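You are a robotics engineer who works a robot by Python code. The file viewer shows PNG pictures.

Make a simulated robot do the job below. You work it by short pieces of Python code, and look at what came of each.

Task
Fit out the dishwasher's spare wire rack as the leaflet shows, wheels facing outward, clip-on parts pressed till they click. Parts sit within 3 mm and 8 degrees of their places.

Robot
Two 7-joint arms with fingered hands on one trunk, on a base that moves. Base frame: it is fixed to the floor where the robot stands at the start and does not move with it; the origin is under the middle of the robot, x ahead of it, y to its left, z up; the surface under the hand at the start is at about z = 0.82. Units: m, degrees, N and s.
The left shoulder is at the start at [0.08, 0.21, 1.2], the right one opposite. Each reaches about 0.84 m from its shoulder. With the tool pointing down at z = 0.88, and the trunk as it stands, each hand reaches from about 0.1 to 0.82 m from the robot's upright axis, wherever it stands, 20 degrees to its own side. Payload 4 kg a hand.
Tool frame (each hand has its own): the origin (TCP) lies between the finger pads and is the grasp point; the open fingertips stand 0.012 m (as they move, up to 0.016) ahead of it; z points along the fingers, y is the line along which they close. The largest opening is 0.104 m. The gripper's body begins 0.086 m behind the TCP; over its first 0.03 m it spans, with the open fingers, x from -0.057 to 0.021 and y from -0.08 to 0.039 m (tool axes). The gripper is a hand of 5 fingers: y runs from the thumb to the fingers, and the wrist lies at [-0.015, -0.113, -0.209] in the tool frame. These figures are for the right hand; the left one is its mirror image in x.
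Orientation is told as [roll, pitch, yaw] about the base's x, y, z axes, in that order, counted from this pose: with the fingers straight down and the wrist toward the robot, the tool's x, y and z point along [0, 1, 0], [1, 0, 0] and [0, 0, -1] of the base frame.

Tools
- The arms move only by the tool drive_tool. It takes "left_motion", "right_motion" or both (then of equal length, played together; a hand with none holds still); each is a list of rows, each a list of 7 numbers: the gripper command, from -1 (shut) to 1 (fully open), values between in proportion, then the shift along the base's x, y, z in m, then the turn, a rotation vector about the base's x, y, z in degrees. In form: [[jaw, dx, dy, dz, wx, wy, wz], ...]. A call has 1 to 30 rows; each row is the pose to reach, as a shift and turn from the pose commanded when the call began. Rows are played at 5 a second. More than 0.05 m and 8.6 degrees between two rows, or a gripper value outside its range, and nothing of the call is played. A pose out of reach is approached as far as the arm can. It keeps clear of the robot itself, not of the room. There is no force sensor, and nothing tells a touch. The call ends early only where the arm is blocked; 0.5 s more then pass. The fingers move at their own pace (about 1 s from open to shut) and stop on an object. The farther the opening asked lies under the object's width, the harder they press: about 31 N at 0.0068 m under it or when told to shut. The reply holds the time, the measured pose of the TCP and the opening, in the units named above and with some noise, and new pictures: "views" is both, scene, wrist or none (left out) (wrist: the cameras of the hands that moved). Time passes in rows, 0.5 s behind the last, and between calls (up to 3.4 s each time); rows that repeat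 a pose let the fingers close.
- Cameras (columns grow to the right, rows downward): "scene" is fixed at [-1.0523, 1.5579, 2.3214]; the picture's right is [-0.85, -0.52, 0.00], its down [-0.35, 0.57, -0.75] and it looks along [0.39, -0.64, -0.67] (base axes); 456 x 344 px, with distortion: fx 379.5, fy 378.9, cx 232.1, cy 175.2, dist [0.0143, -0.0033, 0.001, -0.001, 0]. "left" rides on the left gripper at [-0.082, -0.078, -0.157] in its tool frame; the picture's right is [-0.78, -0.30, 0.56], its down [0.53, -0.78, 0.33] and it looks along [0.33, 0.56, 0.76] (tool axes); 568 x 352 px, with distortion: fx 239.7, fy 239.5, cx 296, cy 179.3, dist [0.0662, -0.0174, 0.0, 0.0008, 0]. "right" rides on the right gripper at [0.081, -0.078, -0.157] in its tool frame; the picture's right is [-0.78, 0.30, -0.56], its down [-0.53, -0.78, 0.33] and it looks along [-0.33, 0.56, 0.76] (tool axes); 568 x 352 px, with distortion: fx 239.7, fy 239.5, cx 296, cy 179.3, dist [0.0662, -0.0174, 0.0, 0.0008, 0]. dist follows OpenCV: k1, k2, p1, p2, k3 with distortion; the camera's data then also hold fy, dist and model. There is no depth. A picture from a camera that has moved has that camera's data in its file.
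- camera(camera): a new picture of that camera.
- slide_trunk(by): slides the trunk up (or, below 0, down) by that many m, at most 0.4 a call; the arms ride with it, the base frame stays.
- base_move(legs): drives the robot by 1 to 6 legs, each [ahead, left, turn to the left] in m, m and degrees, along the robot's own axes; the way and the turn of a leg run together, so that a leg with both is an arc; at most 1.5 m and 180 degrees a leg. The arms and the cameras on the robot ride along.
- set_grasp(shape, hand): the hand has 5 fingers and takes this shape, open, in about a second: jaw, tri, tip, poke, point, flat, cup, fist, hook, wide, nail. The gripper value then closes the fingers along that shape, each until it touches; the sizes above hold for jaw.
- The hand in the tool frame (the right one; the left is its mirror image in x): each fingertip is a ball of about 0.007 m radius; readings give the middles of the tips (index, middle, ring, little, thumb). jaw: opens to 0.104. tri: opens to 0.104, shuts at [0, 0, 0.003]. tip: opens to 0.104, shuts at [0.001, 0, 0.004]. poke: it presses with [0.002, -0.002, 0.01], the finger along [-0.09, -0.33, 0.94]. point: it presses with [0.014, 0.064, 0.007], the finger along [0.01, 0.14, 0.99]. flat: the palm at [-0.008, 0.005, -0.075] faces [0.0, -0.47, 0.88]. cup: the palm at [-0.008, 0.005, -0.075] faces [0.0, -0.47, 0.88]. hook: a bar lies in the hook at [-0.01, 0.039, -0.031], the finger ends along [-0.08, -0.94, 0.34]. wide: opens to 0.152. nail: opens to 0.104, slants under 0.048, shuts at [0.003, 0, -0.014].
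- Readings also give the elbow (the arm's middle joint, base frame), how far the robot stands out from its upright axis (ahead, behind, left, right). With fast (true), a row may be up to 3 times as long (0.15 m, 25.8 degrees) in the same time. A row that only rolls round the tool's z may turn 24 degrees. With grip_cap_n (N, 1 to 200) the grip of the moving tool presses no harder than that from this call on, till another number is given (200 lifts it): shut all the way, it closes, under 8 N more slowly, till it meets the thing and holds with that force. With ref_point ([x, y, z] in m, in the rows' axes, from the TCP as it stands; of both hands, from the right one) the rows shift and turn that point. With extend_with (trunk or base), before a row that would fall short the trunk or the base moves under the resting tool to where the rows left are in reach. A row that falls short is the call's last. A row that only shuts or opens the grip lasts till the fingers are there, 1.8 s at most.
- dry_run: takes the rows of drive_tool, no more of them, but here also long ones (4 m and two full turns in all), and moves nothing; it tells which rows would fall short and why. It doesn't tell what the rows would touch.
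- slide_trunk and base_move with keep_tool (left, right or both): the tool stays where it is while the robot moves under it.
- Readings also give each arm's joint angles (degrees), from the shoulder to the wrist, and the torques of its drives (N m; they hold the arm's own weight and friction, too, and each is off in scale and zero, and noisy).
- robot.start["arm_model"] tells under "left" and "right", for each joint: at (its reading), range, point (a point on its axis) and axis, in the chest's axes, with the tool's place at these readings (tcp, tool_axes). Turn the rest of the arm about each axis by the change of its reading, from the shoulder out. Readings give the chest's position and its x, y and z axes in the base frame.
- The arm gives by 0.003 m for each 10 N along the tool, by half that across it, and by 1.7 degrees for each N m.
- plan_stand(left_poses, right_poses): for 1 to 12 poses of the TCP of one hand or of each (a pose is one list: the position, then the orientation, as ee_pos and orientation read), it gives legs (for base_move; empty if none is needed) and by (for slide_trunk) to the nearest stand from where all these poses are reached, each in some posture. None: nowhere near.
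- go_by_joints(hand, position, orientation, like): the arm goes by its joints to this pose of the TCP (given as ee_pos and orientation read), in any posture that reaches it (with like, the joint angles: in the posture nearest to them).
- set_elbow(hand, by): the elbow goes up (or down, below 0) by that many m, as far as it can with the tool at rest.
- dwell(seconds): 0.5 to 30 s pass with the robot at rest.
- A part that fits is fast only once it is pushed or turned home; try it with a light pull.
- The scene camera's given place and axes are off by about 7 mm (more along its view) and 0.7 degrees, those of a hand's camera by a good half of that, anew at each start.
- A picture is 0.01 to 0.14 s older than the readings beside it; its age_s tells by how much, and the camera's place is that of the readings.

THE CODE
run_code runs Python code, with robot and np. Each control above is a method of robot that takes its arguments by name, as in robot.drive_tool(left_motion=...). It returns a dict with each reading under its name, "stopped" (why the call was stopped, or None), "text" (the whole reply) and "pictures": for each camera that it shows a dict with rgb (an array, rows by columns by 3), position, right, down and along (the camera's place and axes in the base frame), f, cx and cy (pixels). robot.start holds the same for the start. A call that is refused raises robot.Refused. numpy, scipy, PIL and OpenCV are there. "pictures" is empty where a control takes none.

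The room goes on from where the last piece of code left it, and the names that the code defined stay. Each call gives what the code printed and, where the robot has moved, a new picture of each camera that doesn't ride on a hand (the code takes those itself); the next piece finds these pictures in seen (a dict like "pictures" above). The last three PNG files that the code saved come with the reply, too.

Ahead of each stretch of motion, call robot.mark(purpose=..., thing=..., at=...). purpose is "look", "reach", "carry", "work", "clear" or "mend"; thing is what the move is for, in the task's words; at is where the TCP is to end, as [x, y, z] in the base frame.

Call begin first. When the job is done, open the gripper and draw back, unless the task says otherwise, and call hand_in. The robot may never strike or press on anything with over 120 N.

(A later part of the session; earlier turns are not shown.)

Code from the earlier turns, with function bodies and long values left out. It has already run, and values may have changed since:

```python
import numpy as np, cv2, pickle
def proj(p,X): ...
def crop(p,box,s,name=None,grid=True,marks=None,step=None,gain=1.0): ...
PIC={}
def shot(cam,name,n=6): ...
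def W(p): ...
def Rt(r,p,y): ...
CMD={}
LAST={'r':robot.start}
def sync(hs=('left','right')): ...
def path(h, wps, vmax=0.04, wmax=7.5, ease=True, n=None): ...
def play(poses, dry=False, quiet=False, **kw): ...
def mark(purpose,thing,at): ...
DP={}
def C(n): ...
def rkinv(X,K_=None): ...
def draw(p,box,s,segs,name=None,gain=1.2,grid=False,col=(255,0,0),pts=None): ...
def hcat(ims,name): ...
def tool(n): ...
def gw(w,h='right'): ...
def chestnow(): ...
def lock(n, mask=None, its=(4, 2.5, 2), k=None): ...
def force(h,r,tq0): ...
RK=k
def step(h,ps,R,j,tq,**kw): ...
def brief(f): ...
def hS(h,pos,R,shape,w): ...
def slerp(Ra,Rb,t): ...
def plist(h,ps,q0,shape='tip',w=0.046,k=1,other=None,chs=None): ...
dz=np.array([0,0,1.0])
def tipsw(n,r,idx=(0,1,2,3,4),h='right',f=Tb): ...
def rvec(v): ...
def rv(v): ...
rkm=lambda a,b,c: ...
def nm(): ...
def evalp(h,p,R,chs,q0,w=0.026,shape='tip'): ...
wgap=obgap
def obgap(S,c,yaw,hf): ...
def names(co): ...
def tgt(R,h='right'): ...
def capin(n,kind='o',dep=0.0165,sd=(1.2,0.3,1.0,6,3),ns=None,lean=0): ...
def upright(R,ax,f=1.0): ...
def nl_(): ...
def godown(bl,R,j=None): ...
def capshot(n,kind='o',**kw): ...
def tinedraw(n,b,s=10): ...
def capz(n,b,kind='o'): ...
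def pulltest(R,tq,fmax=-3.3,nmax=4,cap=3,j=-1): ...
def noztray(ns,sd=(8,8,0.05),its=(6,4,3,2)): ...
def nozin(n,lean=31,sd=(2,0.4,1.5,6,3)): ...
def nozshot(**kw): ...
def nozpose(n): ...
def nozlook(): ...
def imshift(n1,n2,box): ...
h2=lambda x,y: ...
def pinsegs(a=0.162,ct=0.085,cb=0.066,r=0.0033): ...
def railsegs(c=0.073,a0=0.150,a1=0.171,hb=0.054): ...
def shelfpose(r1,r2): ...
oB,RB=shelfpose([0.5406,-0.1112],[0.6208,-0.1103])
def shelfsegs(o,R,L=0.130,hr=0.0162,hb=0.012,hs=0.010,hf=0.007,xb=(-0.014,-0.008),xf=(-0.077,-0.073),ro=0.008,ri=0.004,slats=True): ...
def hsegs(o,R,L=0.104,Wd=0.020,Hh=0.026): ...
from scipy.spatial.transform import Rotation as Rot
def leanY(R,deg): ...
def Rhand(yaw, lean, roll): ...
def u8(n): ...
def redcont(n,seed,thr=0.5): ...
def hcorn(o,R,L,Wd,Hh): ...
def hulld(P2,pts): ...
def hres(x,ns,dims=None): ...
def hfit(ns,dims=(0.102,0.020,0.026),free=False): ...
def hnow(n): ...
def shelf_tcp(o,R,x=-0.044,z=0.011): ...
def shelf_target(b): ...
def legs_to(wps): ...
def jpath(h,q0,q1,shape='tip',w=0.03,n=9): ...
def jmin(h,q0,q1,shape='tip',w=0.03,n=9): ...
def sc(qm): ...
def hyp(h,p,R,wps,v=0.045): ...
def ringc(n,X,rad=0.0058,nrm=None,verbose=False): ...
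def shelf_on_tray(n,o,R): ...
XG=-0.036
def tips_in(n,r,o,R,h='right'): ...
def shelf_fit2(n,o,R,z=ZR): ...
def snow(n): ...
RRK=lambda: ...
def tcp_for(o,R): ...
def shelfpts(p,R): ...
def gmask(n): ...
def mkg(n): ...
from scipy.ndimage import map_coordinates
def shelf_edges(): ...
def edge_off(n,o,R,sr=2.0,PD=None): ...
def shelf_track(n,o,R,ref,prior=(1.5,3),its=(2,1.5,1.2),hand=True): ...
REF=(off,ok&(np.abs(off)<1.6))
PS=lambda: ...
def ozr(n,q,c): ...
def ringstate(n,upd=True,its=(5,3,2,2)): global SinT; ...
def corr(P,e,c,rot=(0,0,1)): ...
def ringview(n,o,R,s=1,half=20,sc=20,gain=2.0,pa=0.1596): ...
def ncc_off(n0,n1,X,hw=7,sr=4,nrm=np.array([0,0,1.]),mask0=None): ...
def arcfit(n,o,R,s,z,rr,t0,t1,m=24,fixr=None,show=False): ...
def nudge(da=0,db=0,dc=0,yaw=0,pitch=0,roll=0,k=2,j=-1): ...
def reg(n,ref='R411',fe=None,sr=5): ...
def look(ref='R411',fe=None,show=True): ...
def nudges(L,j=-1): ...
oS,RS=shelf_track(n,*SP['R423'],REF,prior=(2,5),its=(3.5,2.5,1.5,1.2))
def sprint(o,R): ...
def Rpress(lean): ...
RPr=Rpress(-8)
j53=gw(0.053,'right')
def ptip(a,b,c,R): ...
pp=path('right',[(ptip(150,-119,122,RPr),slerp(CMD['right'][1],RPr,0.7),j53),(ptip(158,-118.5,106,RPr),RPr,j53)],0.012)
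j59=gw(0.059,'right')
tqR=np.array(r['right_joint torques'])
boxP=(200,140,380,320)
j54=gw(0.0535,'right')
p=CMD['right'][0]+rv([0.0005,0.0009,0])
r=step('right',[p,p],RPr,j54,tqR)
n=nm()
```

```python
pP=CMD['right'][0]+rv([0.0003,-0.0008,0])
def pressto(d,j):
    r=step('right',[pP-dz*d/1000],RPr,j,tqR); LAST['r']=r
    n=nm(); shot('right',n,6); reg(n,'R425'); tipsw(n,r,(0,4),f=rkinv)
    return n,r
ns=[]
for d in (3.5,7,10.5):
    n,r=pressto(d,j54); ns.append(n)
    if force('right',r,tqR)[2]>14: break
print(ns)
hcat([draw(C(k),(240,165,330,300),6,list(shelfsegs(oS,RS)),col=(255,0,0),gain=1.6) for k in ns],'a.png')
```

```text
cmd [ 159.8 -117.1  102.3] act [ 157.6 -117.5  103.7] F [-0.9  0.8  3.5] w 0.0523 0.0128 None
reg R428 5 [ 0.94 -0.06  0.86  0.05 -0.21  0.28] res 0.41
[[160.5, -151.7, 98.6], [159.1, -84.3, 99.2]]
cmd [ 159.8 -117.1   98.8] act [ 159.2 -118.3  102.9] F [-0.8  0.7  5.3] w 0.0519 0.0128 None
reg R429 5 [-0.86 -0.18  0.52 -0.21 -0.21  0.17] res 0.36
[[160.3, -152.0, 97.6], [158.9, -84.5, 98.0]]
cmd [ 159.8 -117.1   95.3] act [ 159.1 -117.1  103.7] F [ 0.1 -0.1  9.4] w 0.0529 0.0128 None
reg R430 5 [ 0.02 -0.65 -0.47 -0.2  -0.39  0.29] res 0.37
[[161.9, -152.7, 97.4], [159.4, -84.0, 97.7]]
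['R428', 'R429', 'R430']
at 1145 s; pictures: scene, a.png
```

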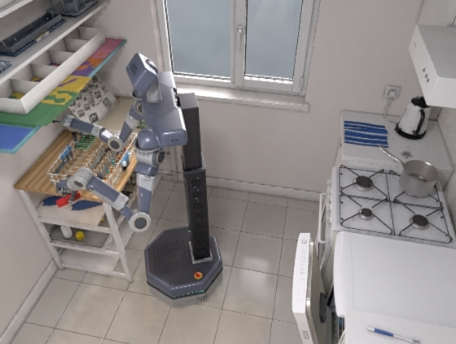

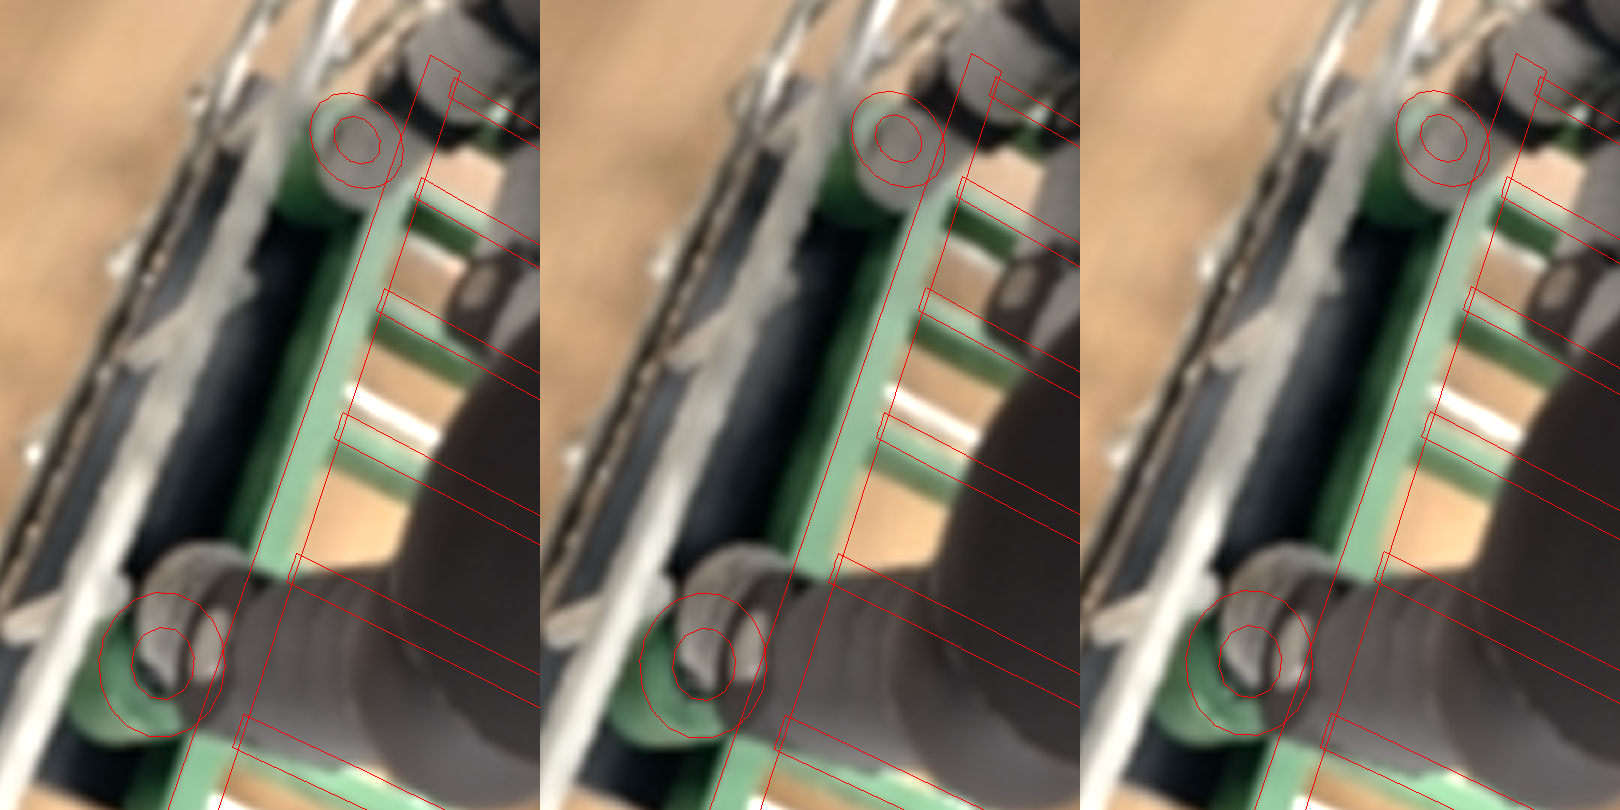

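```python
def shelfdz(n,n0='R426'):
    # vertical shift of the shelf against the rack, from patches on its bars
    out=[]
    for pt in ([-11,21,12],[-11,0,12],[-11,-21,12],[-11,63,12],[-75,63,7]):
        X=oS+RS@np.array(pt)/1000; s=ncc_off(n0,n,X,hw=5,sr=3)
        v=proj(C(n),(X+dz*0.001)[None])[0]-proj(C(n),X[None])[0]
        out.append((round(s[0],2),round(float(np.dot(s[1:],v)/np.dot(v,v)),1)))
    print('   dz',out)
for k in ns: shelfdz(k)
for d in (14.5,18.5):
    n,r=pressto(d,j54); ns.append(n); shelfdz(n)
    if force('right',r,tqR)[2]>19: break
hcat([draw(C(k),(240,165,330,300),6,list(shelfsegs(oS,RS)),col=(255,0,0),gain=1.6) for k in ns[-3:]],'a.png')
```

```text
dz [(np.float64(0.99), 2.0), (np.float64(0.99), 0.1), (np.float64(0.98), 0.0), (np.float64(0.98), -0.5), (np.float64(1.0), -0.4)]
   dz [(np.float64(0.99), 1.5), (np.float64(0.99), -0.6), (np.float64(0.99), -0.8), (np.float64(0.98), -0.9), (np.float64(1.0), -0.7)]
   dz [(np.float64(0.99), 0.8), (np.float64(0.98), -0.7), (np.float64(0.98), -0.6), (np.float64(0.98), -0.9), (np.float64(1.0), -0.8)]
cmd [ 159.8 -117.1   91.3] act [ 159.1 -116.2  105. ] F [-1.5  0.2 14.9] w 0.0538 0.0128 None
reg R431 5 [ 0.27 -0.95 -1.35  0.04 -0.22  0.23] res 0.26
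[[162.0, -152.1, 97.5], [159.4, -84.1, 98.9]]
   dz [(np.float64(0.98), 1.2), (np.float64(0.99), 0.0), (np.float64(0.98), -1.0), (np.float64(0.98), -0.7), (np.float64(1.0), -0.3)]
cmd [ 159.8 -117.1   87.3] act [ 159.7 -116.9  104. ] F [-2.5 -1.1 21.5] w 0.0537 0.0128 None
reg R432 5 [-0.81 -0.43 -0.34  0.05 -0.12  0.18] res 0.61
[[161.7, -152.0, 97.5], [160.8, -83.2, 99.4]]
   dz [(np.float64(0.98), 0.6), (np.float64(0.99), 0.0), (np.float64(0.98), -0.8), (np.float64(0.98), -0.6), (np.float64(0.99), 0.2)]
at 1146 s; pictures: scene, a.png
```

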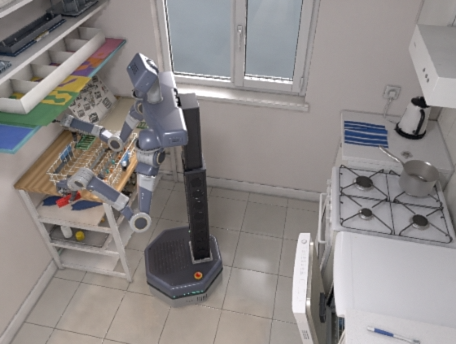

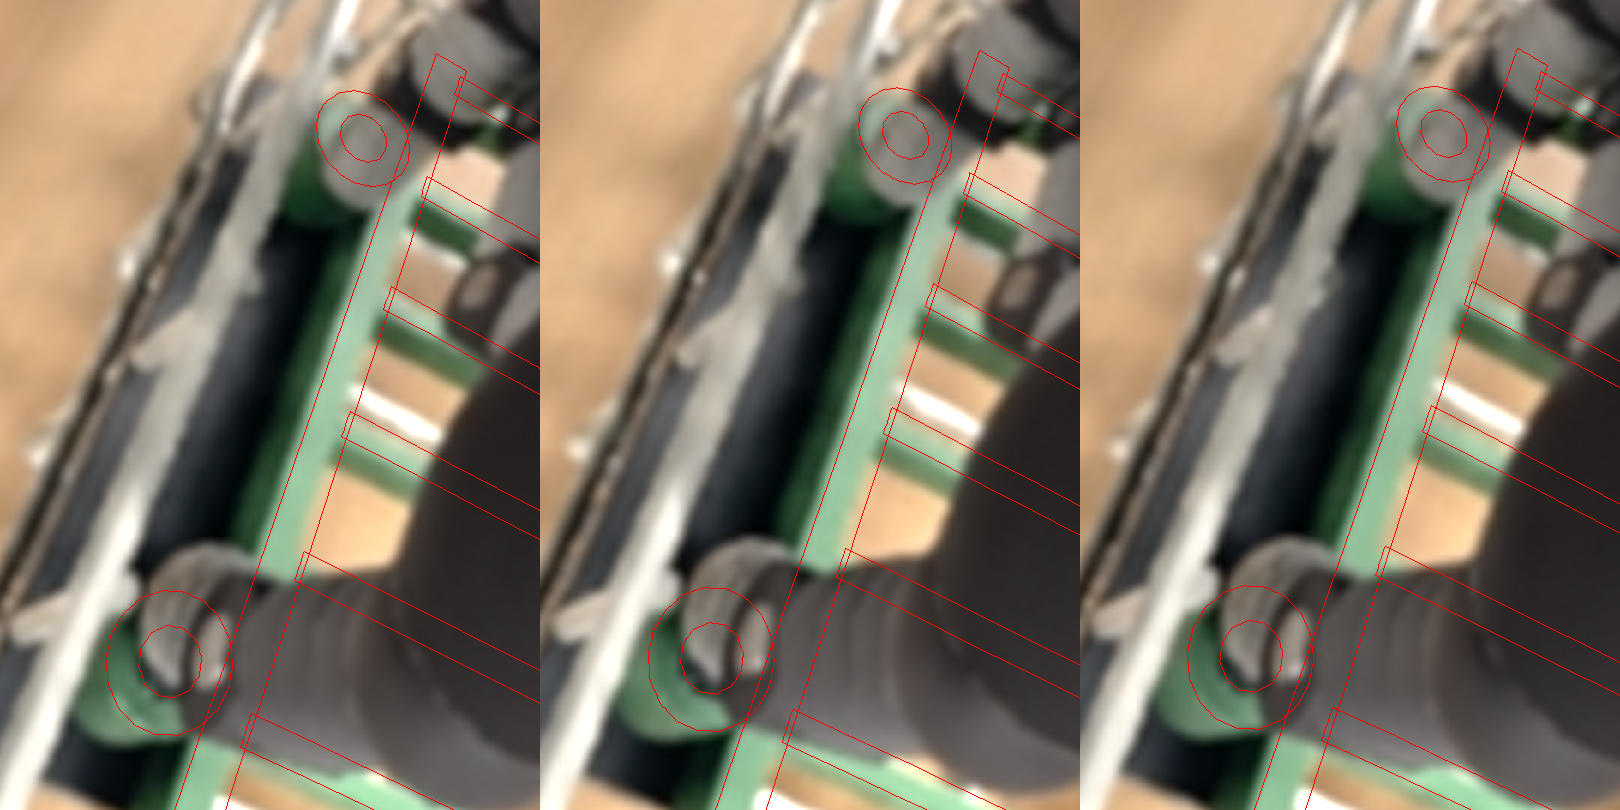

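```python
n,r=pressto(24,j54); shelfdz(n)
lst=[pP-dz*0.012,pP-dz*0.002,pP+dz*0.006+rv([-0.002,0,0]),pP+dz*0.012+rv([-0.008,0,0])]
r=step('right',lst,RPr,j54,tqR); LAST['r']=r
n=nm(); shot('right',n,10); print(n); reg(n,'R425')
shelfdz(n,'R425'); shelfdz(n,'R424')
sprint(*shelf_track(n,oS,RS,REF,prior=(2,5),its=(2.5,1.5,1.2)))
sprint(*shelf_track('R425',oS,RS,REF,prior=(2,5),its=(2.5,1.5,1.2)))
hcat([ringview(k,oS,RS,s,half=16,sc=14,gain=1.5) for k in ('R424',n) for s in (1,-1)],'a.png')
```

```text
cmd [ 159.8 -117.1   81.8] act [ 158.2 -117.3  103.5] F [-5.2 -1.1 30.5] w 0.0542 0.0128 None
reg R433 5 [ 0.13  0.22 -0.21 -0.04 -0.14  0.21] res 0.39
[[161.4, -152.2, 97.5], [160.5, -83.4, 98.7]]
   dz [(np.float64(0.98), 0.2), (np.float64(0.99), -0.3), (np.float64(0.97), -0.7), (np.float64(0.98), -0.5), (np.float64(0.99), -0.0)]
cmd [ 151.8 -117.1  117.8] act [ 150.6 -118.3  118.6] F [ 0.1 -0.1 -0.2] w 0.0539 0.0114 None
R434
reg R434 5 [-0.44  0.55  0.98 -0.01  0.3   0.03] res 0.31
   dz [(np.float64(0.7), -1.8), (np.float64(0.99), 0.1), (np.float64(0.99), -0.3), (np.float64(0.95), 0.6), (np.float64(0.76), -0.3)]
   dz [(np.float64(0.97), 5.6), (np.float64(0.98), -0.1), (np.float64(0.99), -0.1), (np.float64(0.94), 0.7), (np.float64(0.99), -0.4)]
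track R434 27 med 0.11 [-0.99 -1.05 -1.95 -1.07  0.61 -0.02]
rings [[158.8, -79.5, 74.4], [159.5, -159.5, 75.0]] rot [-0.4  1.6  0.5]
track R425 14 med 0.11 [-0.38 -0.31 -0.53 -0.56 -4.38  1.71]
rings [[158.9, -77.7, 79.3], [161.9, -157.6, 79.2]] rot [ 0.1 -3.4  2.2]
at 1148 s; pictures: scene, a.png
```

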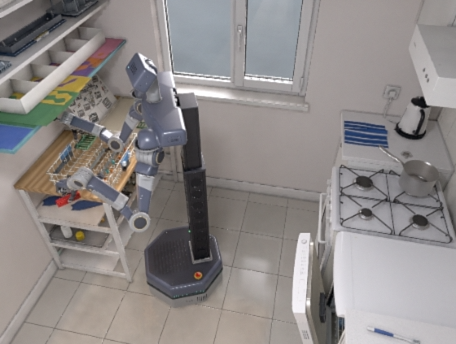

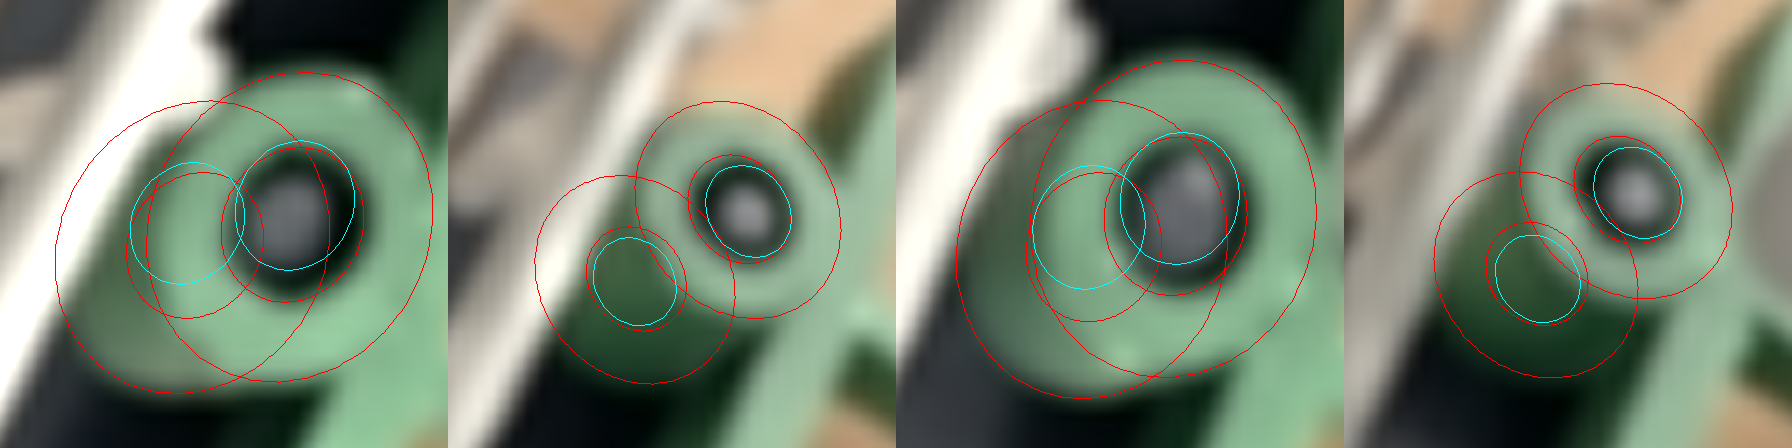

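```python
for c in (100,87):
    print(c,wgap(hS('right',ptip(160,-120,c,RPr),RPr,'tip',0.104)))
# command frame offset against the registered rack frame
t=tool(n); dcmd=(t[0]-CMD['right'][0]); print('reg-cmd',(rkinv(t[0])-rkinv(CMD['right'][0]))*1000)
pQ=ptip(160.2,-118.3,87,RPr)+rv([0.0003,0.0012,0.0])
r=step('right',[pQ+dz*0.024+rv([-0.005,0,0]),pQ+dz*0.018+rv([-0.002,0,0]),pQ+dz*0.014,pQ+dz*0.011],RPr,1,tqR); LAST['r']=r
n=nm(); shot('right',n,6); print(n); reg(n,'R425'); tipsw(n,r,(0,4),f=rkinv)
im=draw(C(n),(200,140,380,330),7,list(shelfsegs(oS,RS)),'a.png',col=(255,0,0),gain=1.5)
```

```text
100 (np.float64(4.7), 12, [176.0, -187.0, 112.0])
87 (np.float64(4.0), 14, [176.0, -193.0, 112.0])
reg-cmd [-0.08192481 -1.55822658  0.24278229]
cmd [ 160.  -117.5  101.8] act [ 159.1 -118.4  103.2] F [-0.1  0.2  0.1] w 0.0928 0.0115 None
R435
reg R435 3 [-0.36 -0.7  -0.45 -0.03 -0.01  0.23] res 0.38
[[161.0, -178.0, 98.5], [159.1, -61.1, 98.9]]
at 1151 s; pictures: scene, a.png
```

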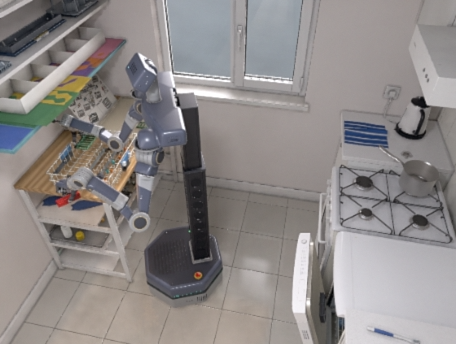

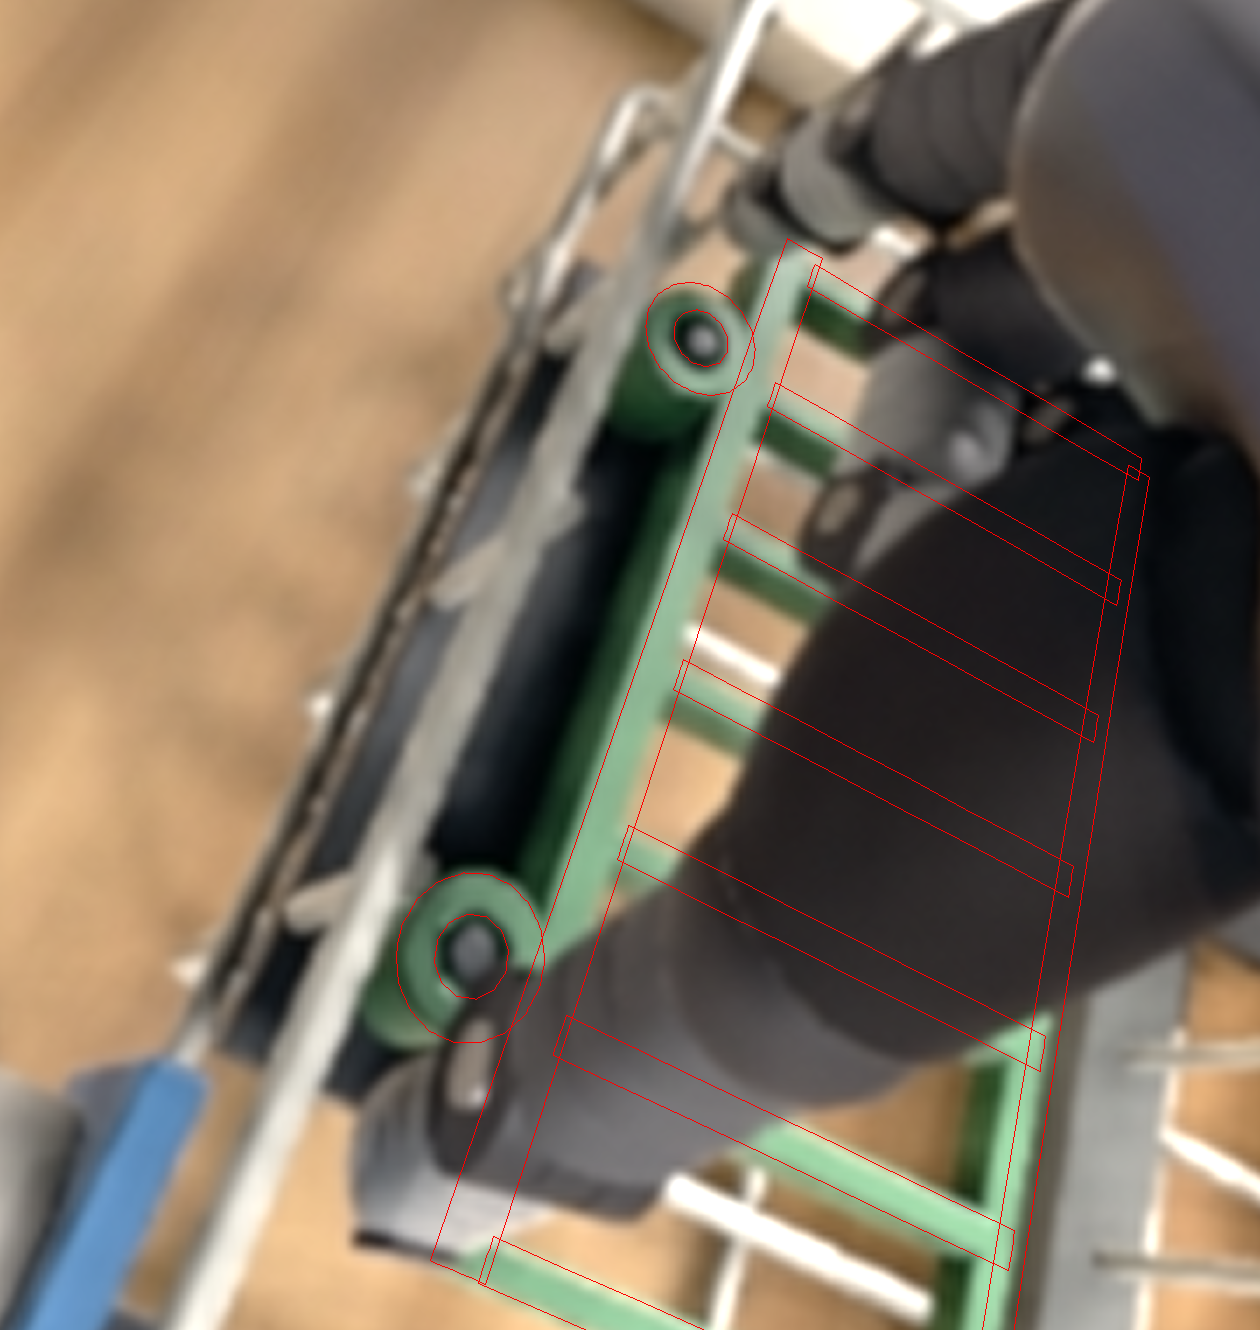

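```python
tqR=np.array(r['right_joint torques'])
pQ=CMD['right'][0]+rv([0.0006,0.0012,-0.011])
r=step('right',[pQ+dz*0.007,pQ+dz*0.003,pQ],RPr,1,tqR); LAST['r']=r
F=force('right',r,tqR)
if F[2]<4:
    r=step('right',[pQ,pQ],RPr,-1,tqR,grip_cap_n=3); LAST['r']=r
n=nm(); shot('right',n,10); print(n); reg(n,'R425'); tipsw(n,r,(0,4),f=rkinv); nP0=n
im=draw(C(n),(200,140,380,330),7,list(shelfsegs(oS,RS)),'a.png',col=(255,0,0),gain=1.5)
```

```text
cmd [ 160.6 -116.3   90.8] act [ 159.3 -116.1   91.8] F [ 0.2 -0.2 -0.3] w 0.0928 0.0115 None
cmd [ 160.6 -116.3   90.8] act [ 158.7 -117.2   91.2] F [ 0.4 -2.5 -0.2] w 0.0892 0.0115 None
R436
reg R436 2 [ 0.81  0.35  2.56  0.   -0.    0.09] res 0.13
[[161.8, -172.2, 89.0], [161.0, -63.6, 89.3]]
at 1156 s; pictures: scene, a.png
```

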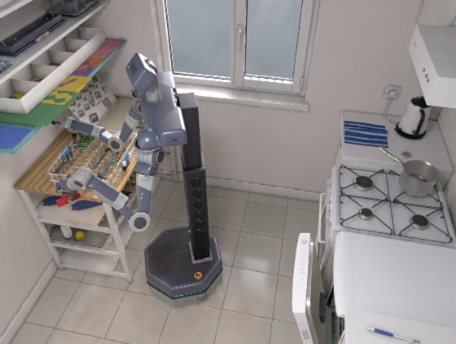

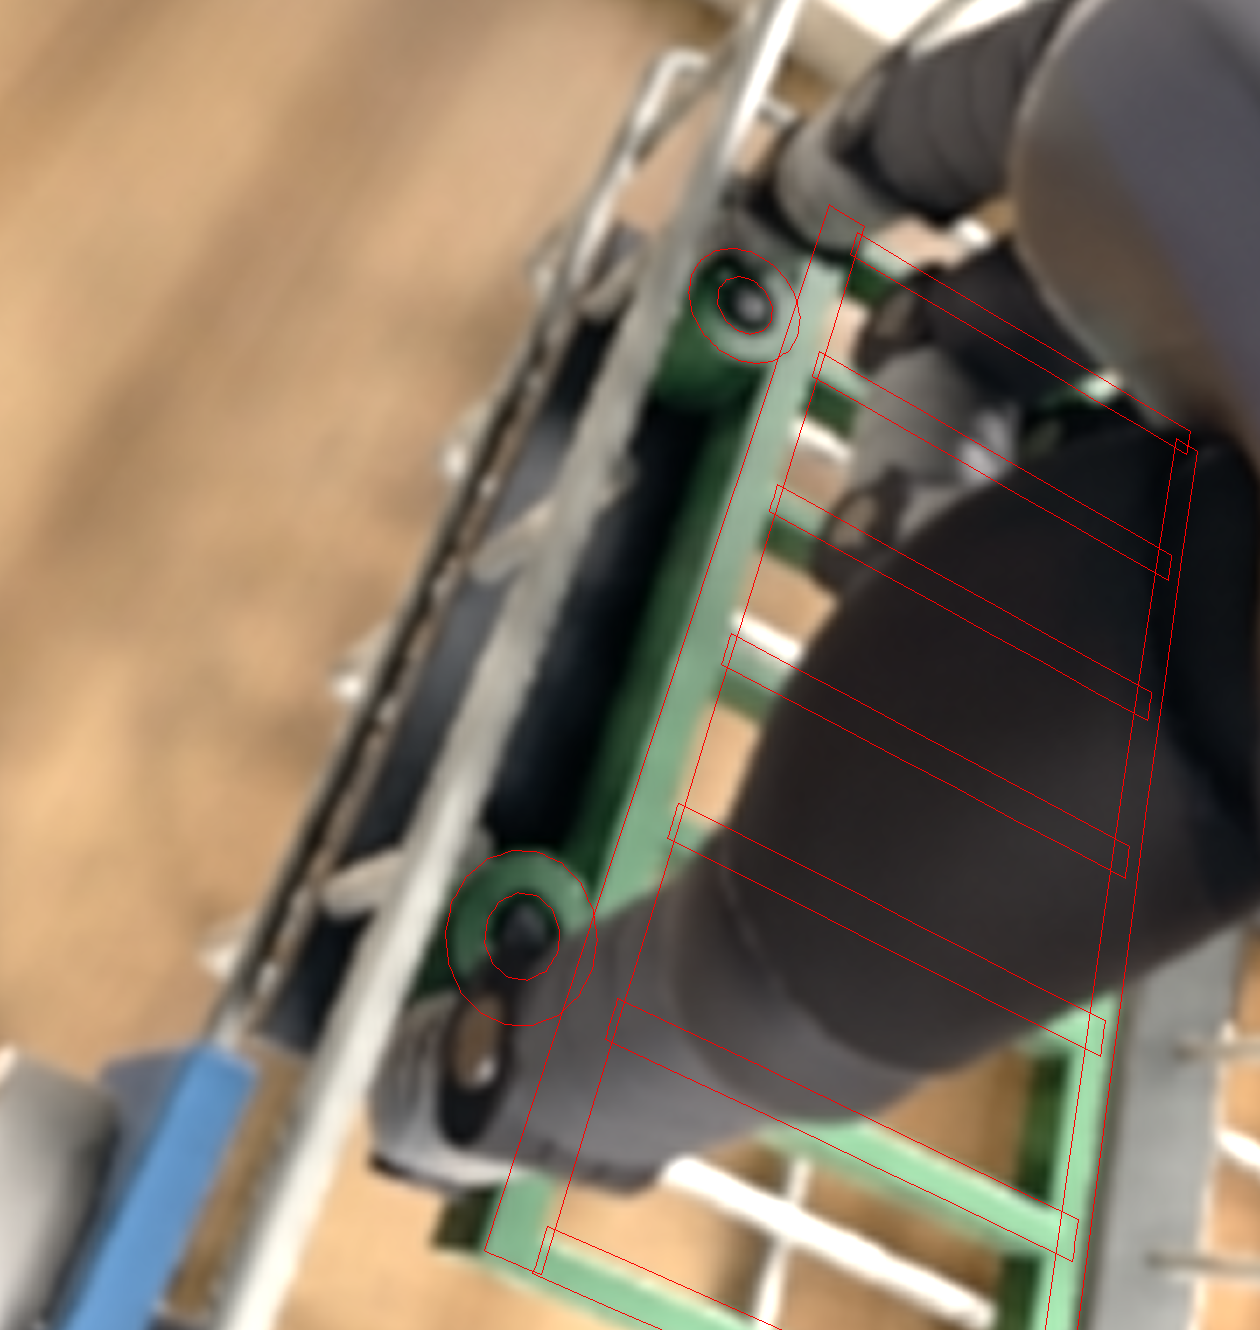

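```python
def relshift(n,n0,pts_shelf,pts_rack):
    # image shifts with the hand-fixed camera: shelf patches against rack patches (px)
    def sh(X):
        q=proj(C(n0),X[None])[0].round().astype(int); a=PIC[n0]['rgb'].mean(2); b=PIC[n]['rgb'].mean(2)
        return np.round(imshift(n0,n,(q[0]-8,q[1]-8,q[0]+8,q[1]+8)),2).tolist()
    print('   shelf',[sh(X) for X in pts_shelf],'rack',[sh(X) for X in pts_rack])
SPTS=lambda o,R:[o+R@np.array(p_)/1000 for p_ in ([-11,0,12],[-11,-21,12],[-75,63,7])]
RPTS=[rkm(174,-80,110),rkm(174,-120,100),rkm(176.5,-218,112)]
for d in (1.4,2.8,4.2,5.6):
    r=step('right',[pQ+dz*d/1000],RPr,-1,tqR); LAST['r']=r
    n=nm(); shot('right',n,6); relshift(n,nP0,SPTS(oS,RS),RPTS)
    if force('right',r,tqR)[2]<-3.0: break
print(n)
hcat([crop(C(k),(240,160,340,300),7,grid=False,gain=1.7) for k in (nP0,n)],'a.png')
```

```text
cmd [ 160.6 -116.3   92.2] act [ 158.7 -117.3   91.6] F [ 0.6 -2.1 -1.9] w 0.0892 0.0115 None
Traceback (most recent call last):
  File "code755", line 6, in relshift
    print('   shelf',[sh(X) for X in pts_shelf],'rack',[sh(X) for X in pts_rack])
                      ~~^^^
  File "code755", line 5, in sh
    return np.round(imshift(n0,n,(q[0]-8,q[1]-8,q[0]+8,q[1]+8)),2).tolist()
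                    ~~~~~~~^^^^^^^^^^^^^^^^^^^^^^^^^^^^^^^^^^^^
  File "code675", line 8, in imshift
    s=lsq_(f,[0.3,0.3,1.0],diff_step=1e-2,x_scale=[1,1,0.05]); return s.x.round(2)
  File "code675", line 7, in f
    return np.concatenate([(mc_(B[...,k],[ys+d[1],xs+d[0]],order=1)*d[2]-A[ys,xs,k]).ravel() for k in range(3)])
                                                                         ~^^^^^^^^^
IndexError: index 352 is out of bounds for axis 0 with size 352
at 1156 s; pictures: scene
```

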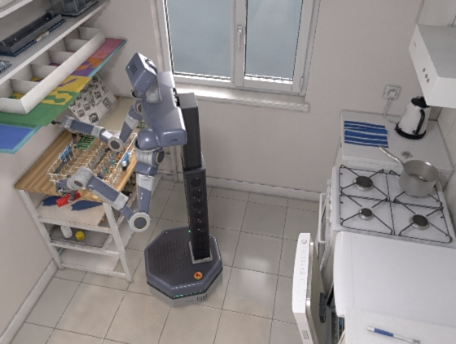

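```python
brief(imshift)
def pshift(n0,n1,q,hw=7):
    A=np.sqrt(PIC[n0]['rgb'].astype(float).mean(2).clip(0)); B=np.sqrt(PIC[n1]['rgb'].astype(float).mean(2).clip(0))
    ys,xs=np.mgrid[int(q[1])-hw:int(q[1])+hw+1,int(q[0])-hw:int(q[0])+hw+1]; a=A[ys,xs].ravel(); a=a-a.mean(); a/=np.linalg.norm(a)
    def sc(dx,dy):
        b=map_coordinates(B,[ys.ravel()+dy,xs.ravel()+dx],order=3,mode='nearest',prefilter=False); b=b-b.mean(); return a@b/np.linalg.norm(b)
    bs=max((sc(x,y),x,y) for x in range(-4,5) for y in range(-4,5))
    for s in (0.5,0.25,0.125,0.06): bs=max((sc(bs[1]+x*s,bs[2]+y*s),bs[1]+x*s,bs[2]+y*s) for x in(-1,0,1) for y in(-1,0,1))
    return [round(float(bs[1]),1),round(float(bs[2]),1)]
def relshift(n,n0,ps,pr):
    print('   shelf',[pshift(n0,n,proj(C(n0),X[None])[0]) for X in ps],'rack',[pshift(n0,n,proj(C(n0),X[None])[0]) for X in pr])
relshift(n,nP0,SPTS(oS,RS),RPTS)
for d in (2.8,4.2):
    r=step('right',[pQ+dz*d/1000],RPr,-1,tqR); LAST['r']=r
    n=nm(); shot('right',n,6); relshift(n,nP0,SPTS(oS,RS),RPTS)
    if force('right',r,tqR)[2]<-3.0: break
print(n)
hcat([crop(C(k),(240,160,340,300),7,grid=False,gain=1.7) for k in (nP0,n)],'a.png')
```

```text
imshift : PIC n1 [] 'rgb' [] astype|self float call1 =>A; PIC n2 [] 'rgb' [] astype|self float call1 =>B; np mgrid box 1 [] box 3 [] build_sl box 0 [] box 2 [] build_sl build_tu [] unpack_s =>ys; =>xs; A B xs ys build_tu <code object f at 0x7fde3 make_fun set_func =>f; lsq_ f build_li (0.3, 0.3, 1.0) list_ext 0.01 build_li (1, 1, 0.05) list_ext ('diff_step', 'x_scale') call4 =>s, s; x round|self 2 call1 RET

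Traceback (most recent call last):
  File "code756", line 12, in <module>
    relshift(n,nP0,SPTS(oS,RS),RPTS)
    ~~~~~~~~^^^^^^^^^^^^^^^^^^^^^^^^
  File "code756", line 11, in relshift
    print('   shelf',[pshift(n0,n,proj(C(n0),X[None])[0]) for X in ps],'rack',[pshift(n0,n,proj(C(n0),X[None])[0]) for X in pr])
                      ~~~~~~^^^^^^^^^^^^^^^^^^^^^^^^^^^^^
  File "code756", line 4, in pshift
    ys,xs=np.mgrid[int(q[1])-hw:int(q[1])+hw+1,int(q[0])-hw:int(q[0])+hw+1]; a=A[ys,xs].ravel(); a=a-a.mean(); a/=np.linalg.norm(a)
                                                                               ~^^^^^^^
IndexError: index 352 is out of bounds for axis 0 with size 352
at 1156 s; pictures: none, as the robot has not moved
```

```python
print(proj(C(nP0),np.array(SPTS(oS,RS)+RPTS)).round(0))
SPTS=lambda o,R:[o+R@np.array(p_)/1000 for p_ in ([-11,0,12],[-11,-21,12],[-75,42,7])]
print(proj(C(nP0),np.array(SPTS(oS,RS))).round(0))
relshift(n,nP0,SPTS(oS,RS),RPTS)
```

```text
[[301. 230.]
 [308. 208.]
 [348. 350.]
 [266. 259.]
 [282. 210.]
 [320. 118.]]
[[301. 230.]
 [308. 208.]
 [353. 318.]]
   shelf [[-0.2, 0.2], [-0.2, 0.2], [-0.5, 0.1]] rack [[-0.4, 0.2], [-0.4, 0.1], [-0.2, 0.3]]
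at 1156 s; pictures: none, as the robot has not moved
```

```python
for d in (2.8,4.2):
    r=step('right',[pQ+dz*d/1000],RPr,-1,tqR); LAST['r']=r
    n=nm(); shot('right',n,6); relshift(n,nP0,SPTS(oS,RS),RPTS)
    if force('right',r,tqR)[2]<-3.0: break
print(n)
hcat([crop(C(k),(240,160,340,300),7,grid=False,gain=1.7) for k in (nP0,n)],'a.png')
```

```text
cmd [ 160.6 -116.3   93.6] act [ 159.6 -116.8   93.7] F [ 1.1 -3.1 -3.8] w 0.0893 0.0115 None
   shelf [[-0.6, 0.0], [-0.8, 0.4], [-1.0, -0.1]] rack [[-0.7, 0.2], [-0.5, 0.1], [-0.6, 0.6]]
R438
at 1156 s; pictures: scene, a.png
```

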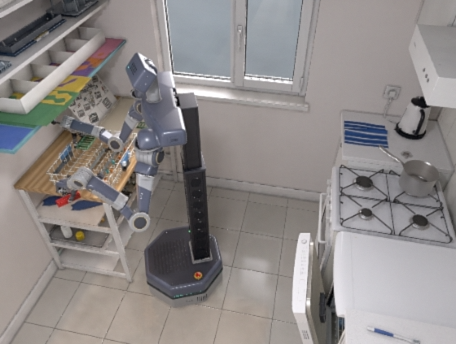

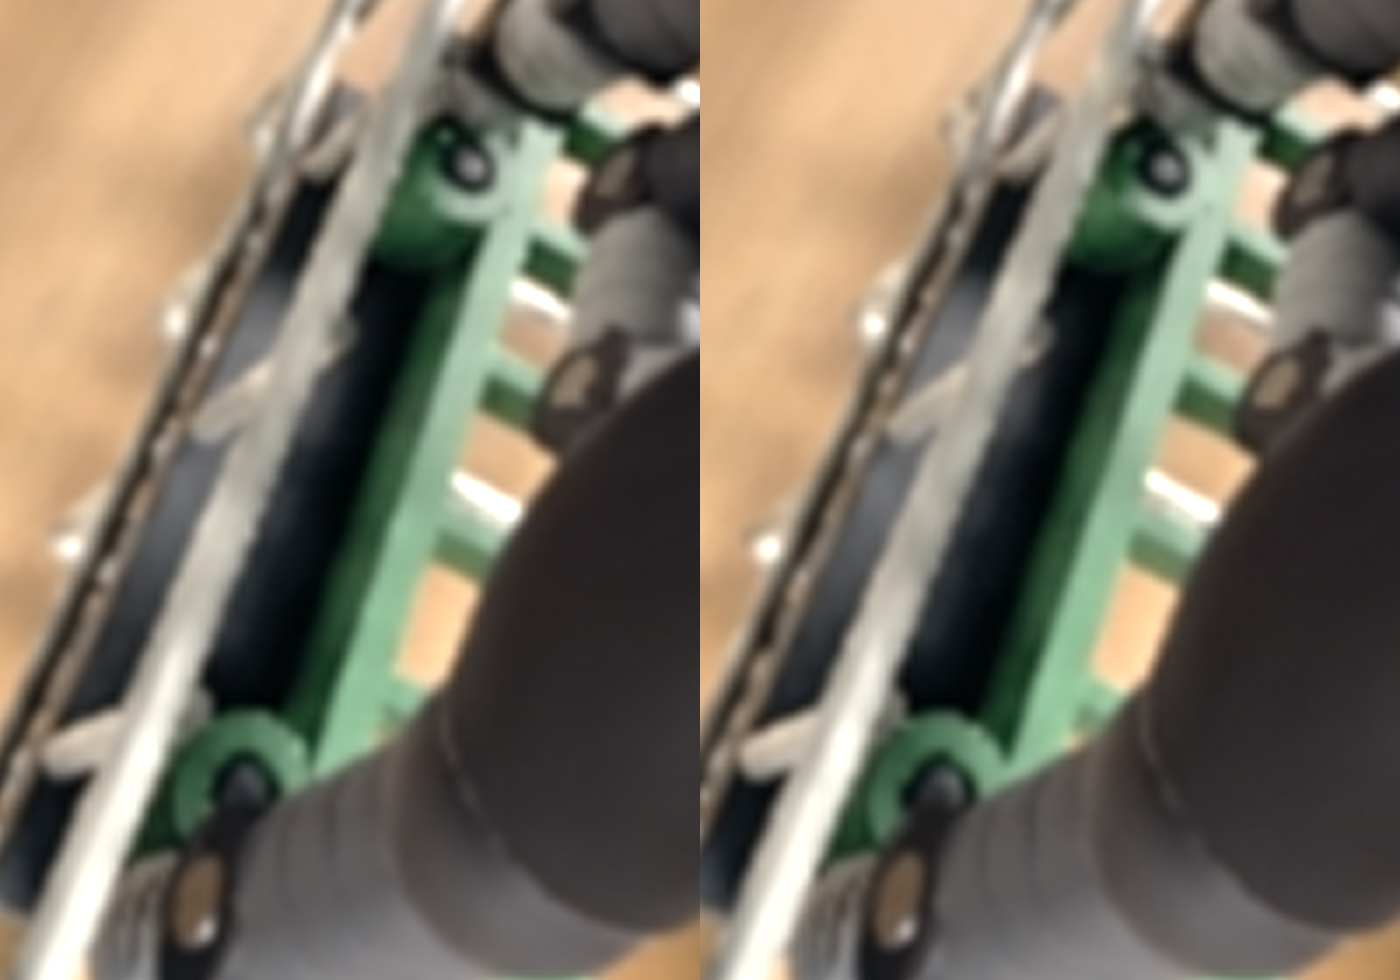

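```python
mark('clear','cup shelf',pQ+dz*0.045)
lst=[(pQ+dz*0.0005,RPr,-1),(pQ+dz*0.0005,RPr,1),(pQ+dz*0.0005,RPr,1),(pQ+dz*0.007,RPr,1),(pQ+dz*0.022+rv([-0.003,0,0]),RPr,1),(pQ+dz*0.042+rv([-0.02,0,0]),RPr,1),(pQ+dz*0.05+rv([-0.05,0,0]),RPr,1)]
r=play({'right':lst},grip_cap_n=12); LAST['r']=r
n=nm(); shot('right',n,6); print(n); reg(n,'R424'); shelfdz(n,'R424')
pBh,RBh=shelf_tcp(oB,RB,XG,0.0116)
mark('reach','cup shelf',pBh)
r=robot.set_grasp(shape='tri',hand='right'); sync(); LAST['r']=r
j46r=gw(0.0465,'right')
wps=[(W([0.70,0.04,0.965]),Rt(0,0,-58),j46r),(W([0.61,-0.10,0.945]),Rt(0,0,-18),j46r),(pBh+dz*0.05,RBh,j46r)]
pp=path('right',wps,0.045)
q=plist('right',[(a[0],a[1]) for a in pp],np.array(r['right_joint angles']),'tri',0.05,2)
plist('right',[(pBh,RBh)],q,'tri',0.05)
```

```text
t 1159.1 stopped None base [0.0034, 0.4464, 43.9] chest [0.0069, 0.4509, 1.2872]
  right uvz [0.7793 0.1868 0.9614] ori [  7.9   0.3 -87.8] err [-0.3 -0.5  0.2] [0.3 0.1 0.5] w 0.0966 elb [0.46  0.311 1.031] 
    q [9.0, 35.0, 16.5, 79.9, -46.8, -99.9, 77.5] tq [0.86, 13.02, -2.41, 3.25, -1.0, 0.06, 0.15]
R439
reg R439 2 [-0.99  1.36  2.07 -0.01 -0.03  0.37] res 0.49
   dz [(np.float64(0.97), 6.0), (np.float64(0.96), 2.7), (np.float64(0.95), 2.6), (np.float64(0.82), 14.8), (np.float64(0.68), 9.1)]
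0 [ 100. -134.  142.] room 0.042 tab 0.131 rackH 0.016 wireH 61.900 rackA 0.041  e 0.000 [ 11.  33.  17.  83. -46. -98.  72.]
2 [  60. -204.  143.] room 0.072 tab 0.133 rackH 0.020 wireH 93.300 rackA 0.034  e 0.002 [ 20.  26.  19.  95. -36. -92.  46.]
4 [  20. -270.  143.] room 0.112 tab 0.133 rackH 0.027 wireH 122.600 rackA 0.038  e 0.002 [ 32.  23.  23. 100. -23. -86.  19.]
6 [ -15. -322.  136.] room 0.151 tab 0.125 rackH 0.072 wireH 125.400 rackA 0.041  e 0.002 [ 44.  22.  27. 100.  -5. -83.  -9.]
8 [ -50. -373.  128.] room 0.200 tab 0.118 rackH 0.127 wireH 83.900 rackA 0.041  e 0.002 [ 57.  27.  30.  93.   9. -86. -37.]
10 [ -79. -417.  101.] room 0.250 tab 0.090 rackH 0.152 wireH 44.400 rackA 0.051  e 0.002 [ 70.  33.  31.  78.  17. -90. -61.]
12 [ -98. -444.   66.] room 0.244 tab 0.055 rackH 0.155 wireH 21.000 rackA 0.066  e 0.001 [ 78.  38.  30.  63.  19. -90. -78.]
0 [ -98. -444.   16.] room 0.238 tab 0.005 rackH 0.130 wireH 22.500 rackA 0.062  e 0.000 [ 79.  36.  30.  56.  19. -82. -83.]
at 1161 s; pictures: scene
```

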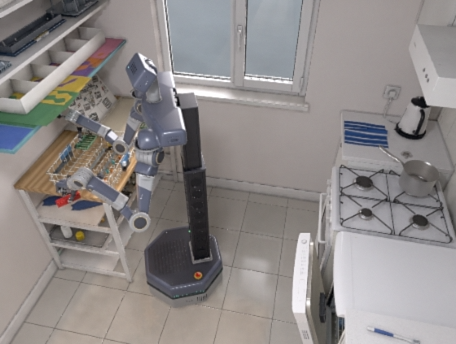

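```python
n='R439'; DP[n]=DP['R424'].copy(); lock(n,mkg(n),its=(5,3,2,2))
sprint(*shelf_track(n,oS,RS,REF,prior=(2,5),its=(3,2.5,1.5,1.2)))
im=draw(C(n),(110,130,330,330),7,list(shelfsegs(oS,RS)),'a.png',col=(255,0,0),gain=1.4)
```

```text
lock R439 75 med 0.18 [ 1.6 -0.9 -2.7] [-0.09  0.07  0.14]
track R439 69 med 0.28 [-0.59 -0.94 -4.1  -0.41 -0.77  0.48]
rings [[159.0, -79.0, 73.6], [160.4, -159.0, 73.2]] rot [0.2 0.2 1. ]
at 1161 s; pictures: a.png
```

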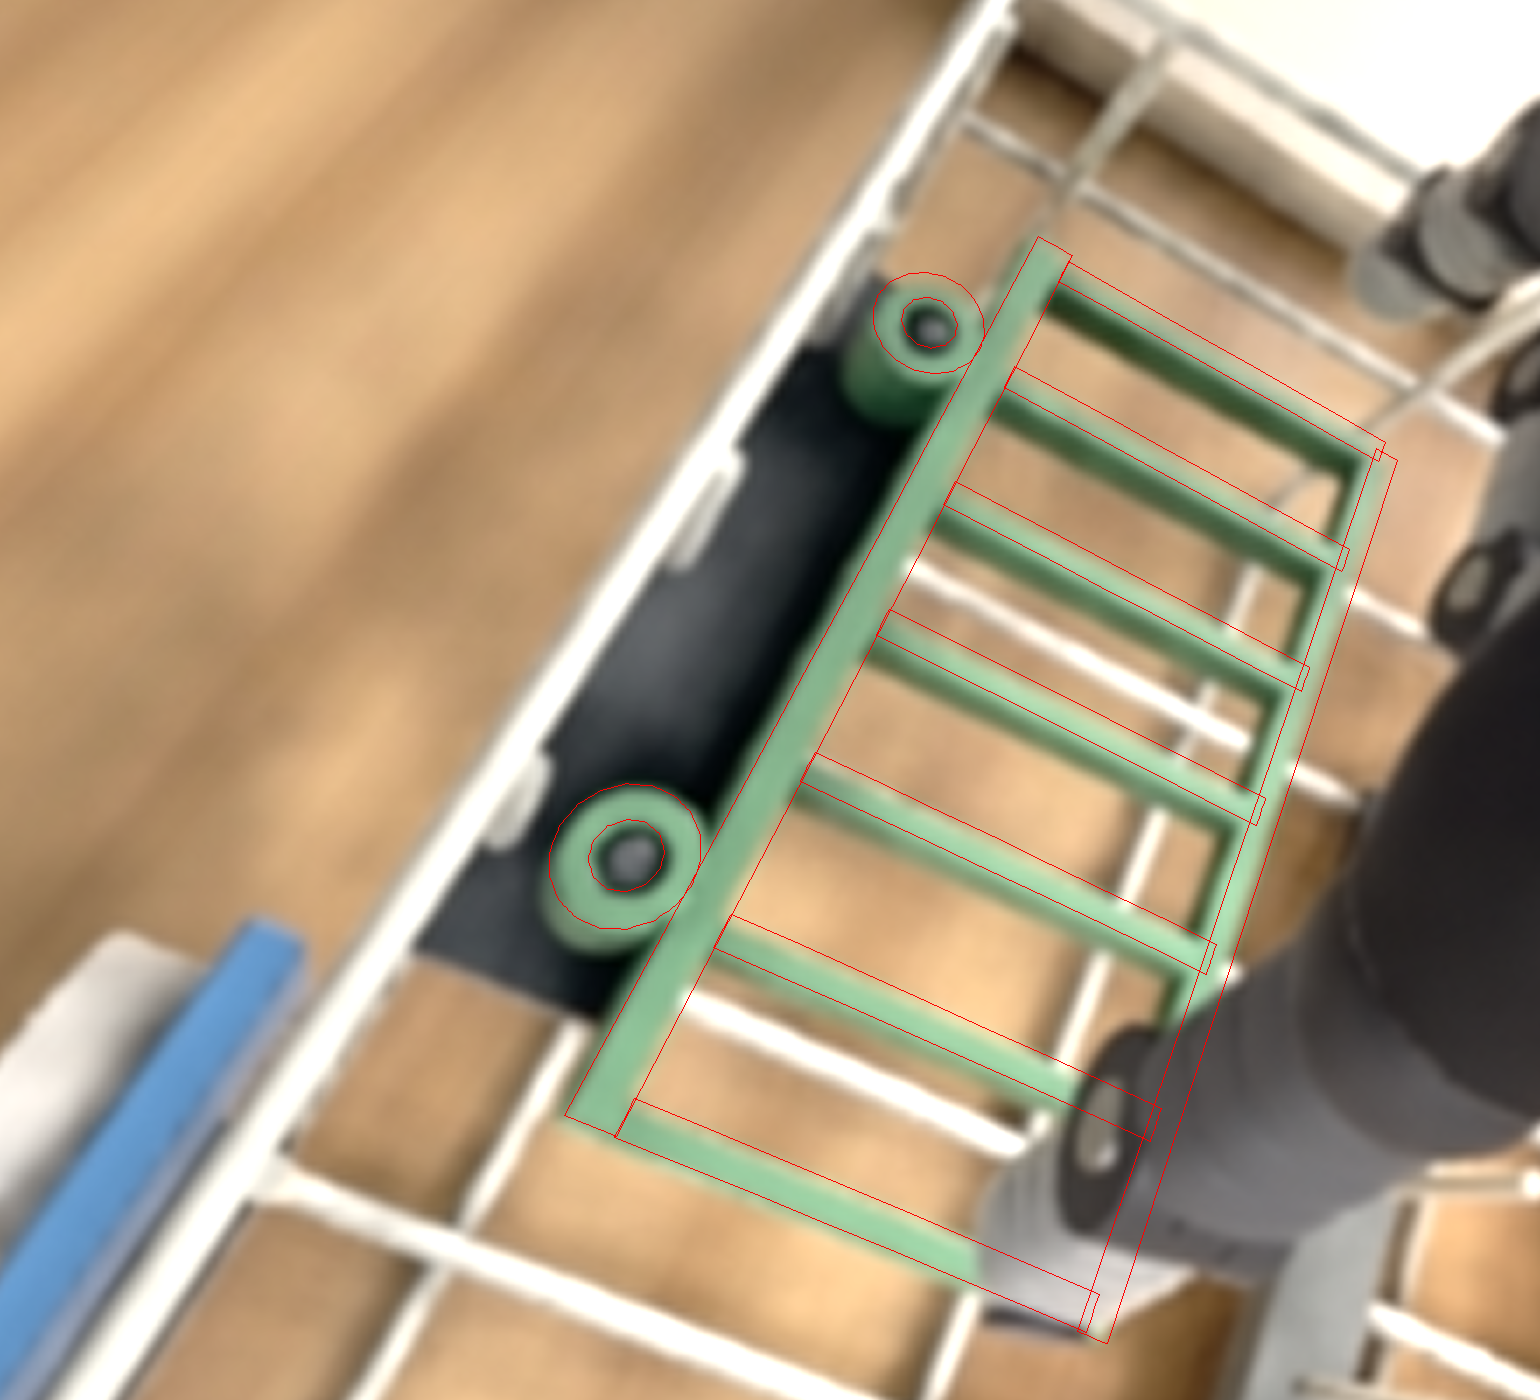

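```python
r=play({'right':pp}); LAST['r']=r
n=nm(); shot('right',n); print(n)
o2,R2=shelf_fit2(n,oB+dz*0.001,RB,0.842); print(tips_in(n,r,o2,R2))
im=draw(C(n),(150,130,380,340),7,shelfsegs(o2,R2),'a.png',col=(255,0,0))
```

```text
t 1164.3 stopped None base [0.0034, 0.4464, 43.9] chest [0.0048, 0.4486, 1.2887]
  right uvz [ 0.5814 -0.1493  0.8876] ori [0.  0.1 0.8] err [ 0.3 -2.6  1.5] [-0.   0.1  0.2] w 0.0465 elb [0.425 0.129 1.042] 
    q [78.5, 38.9, 29.8, 62.0, 18.0, -89.9, -78.7] tq [0.34, 13.71, -1.73, 4.11, 0.73, 0.06, 0.26]
R440
spacing 79.6 [ 0.5798 -0.1103  0.826 ] [0.  0.  0.7]
[[-27.9, -32.5, 56.5], [-45.8, -32.8, 57.0], [-36.2, 28.9, 58.9]]
at 1164 s; pictures: scene, a.png
```

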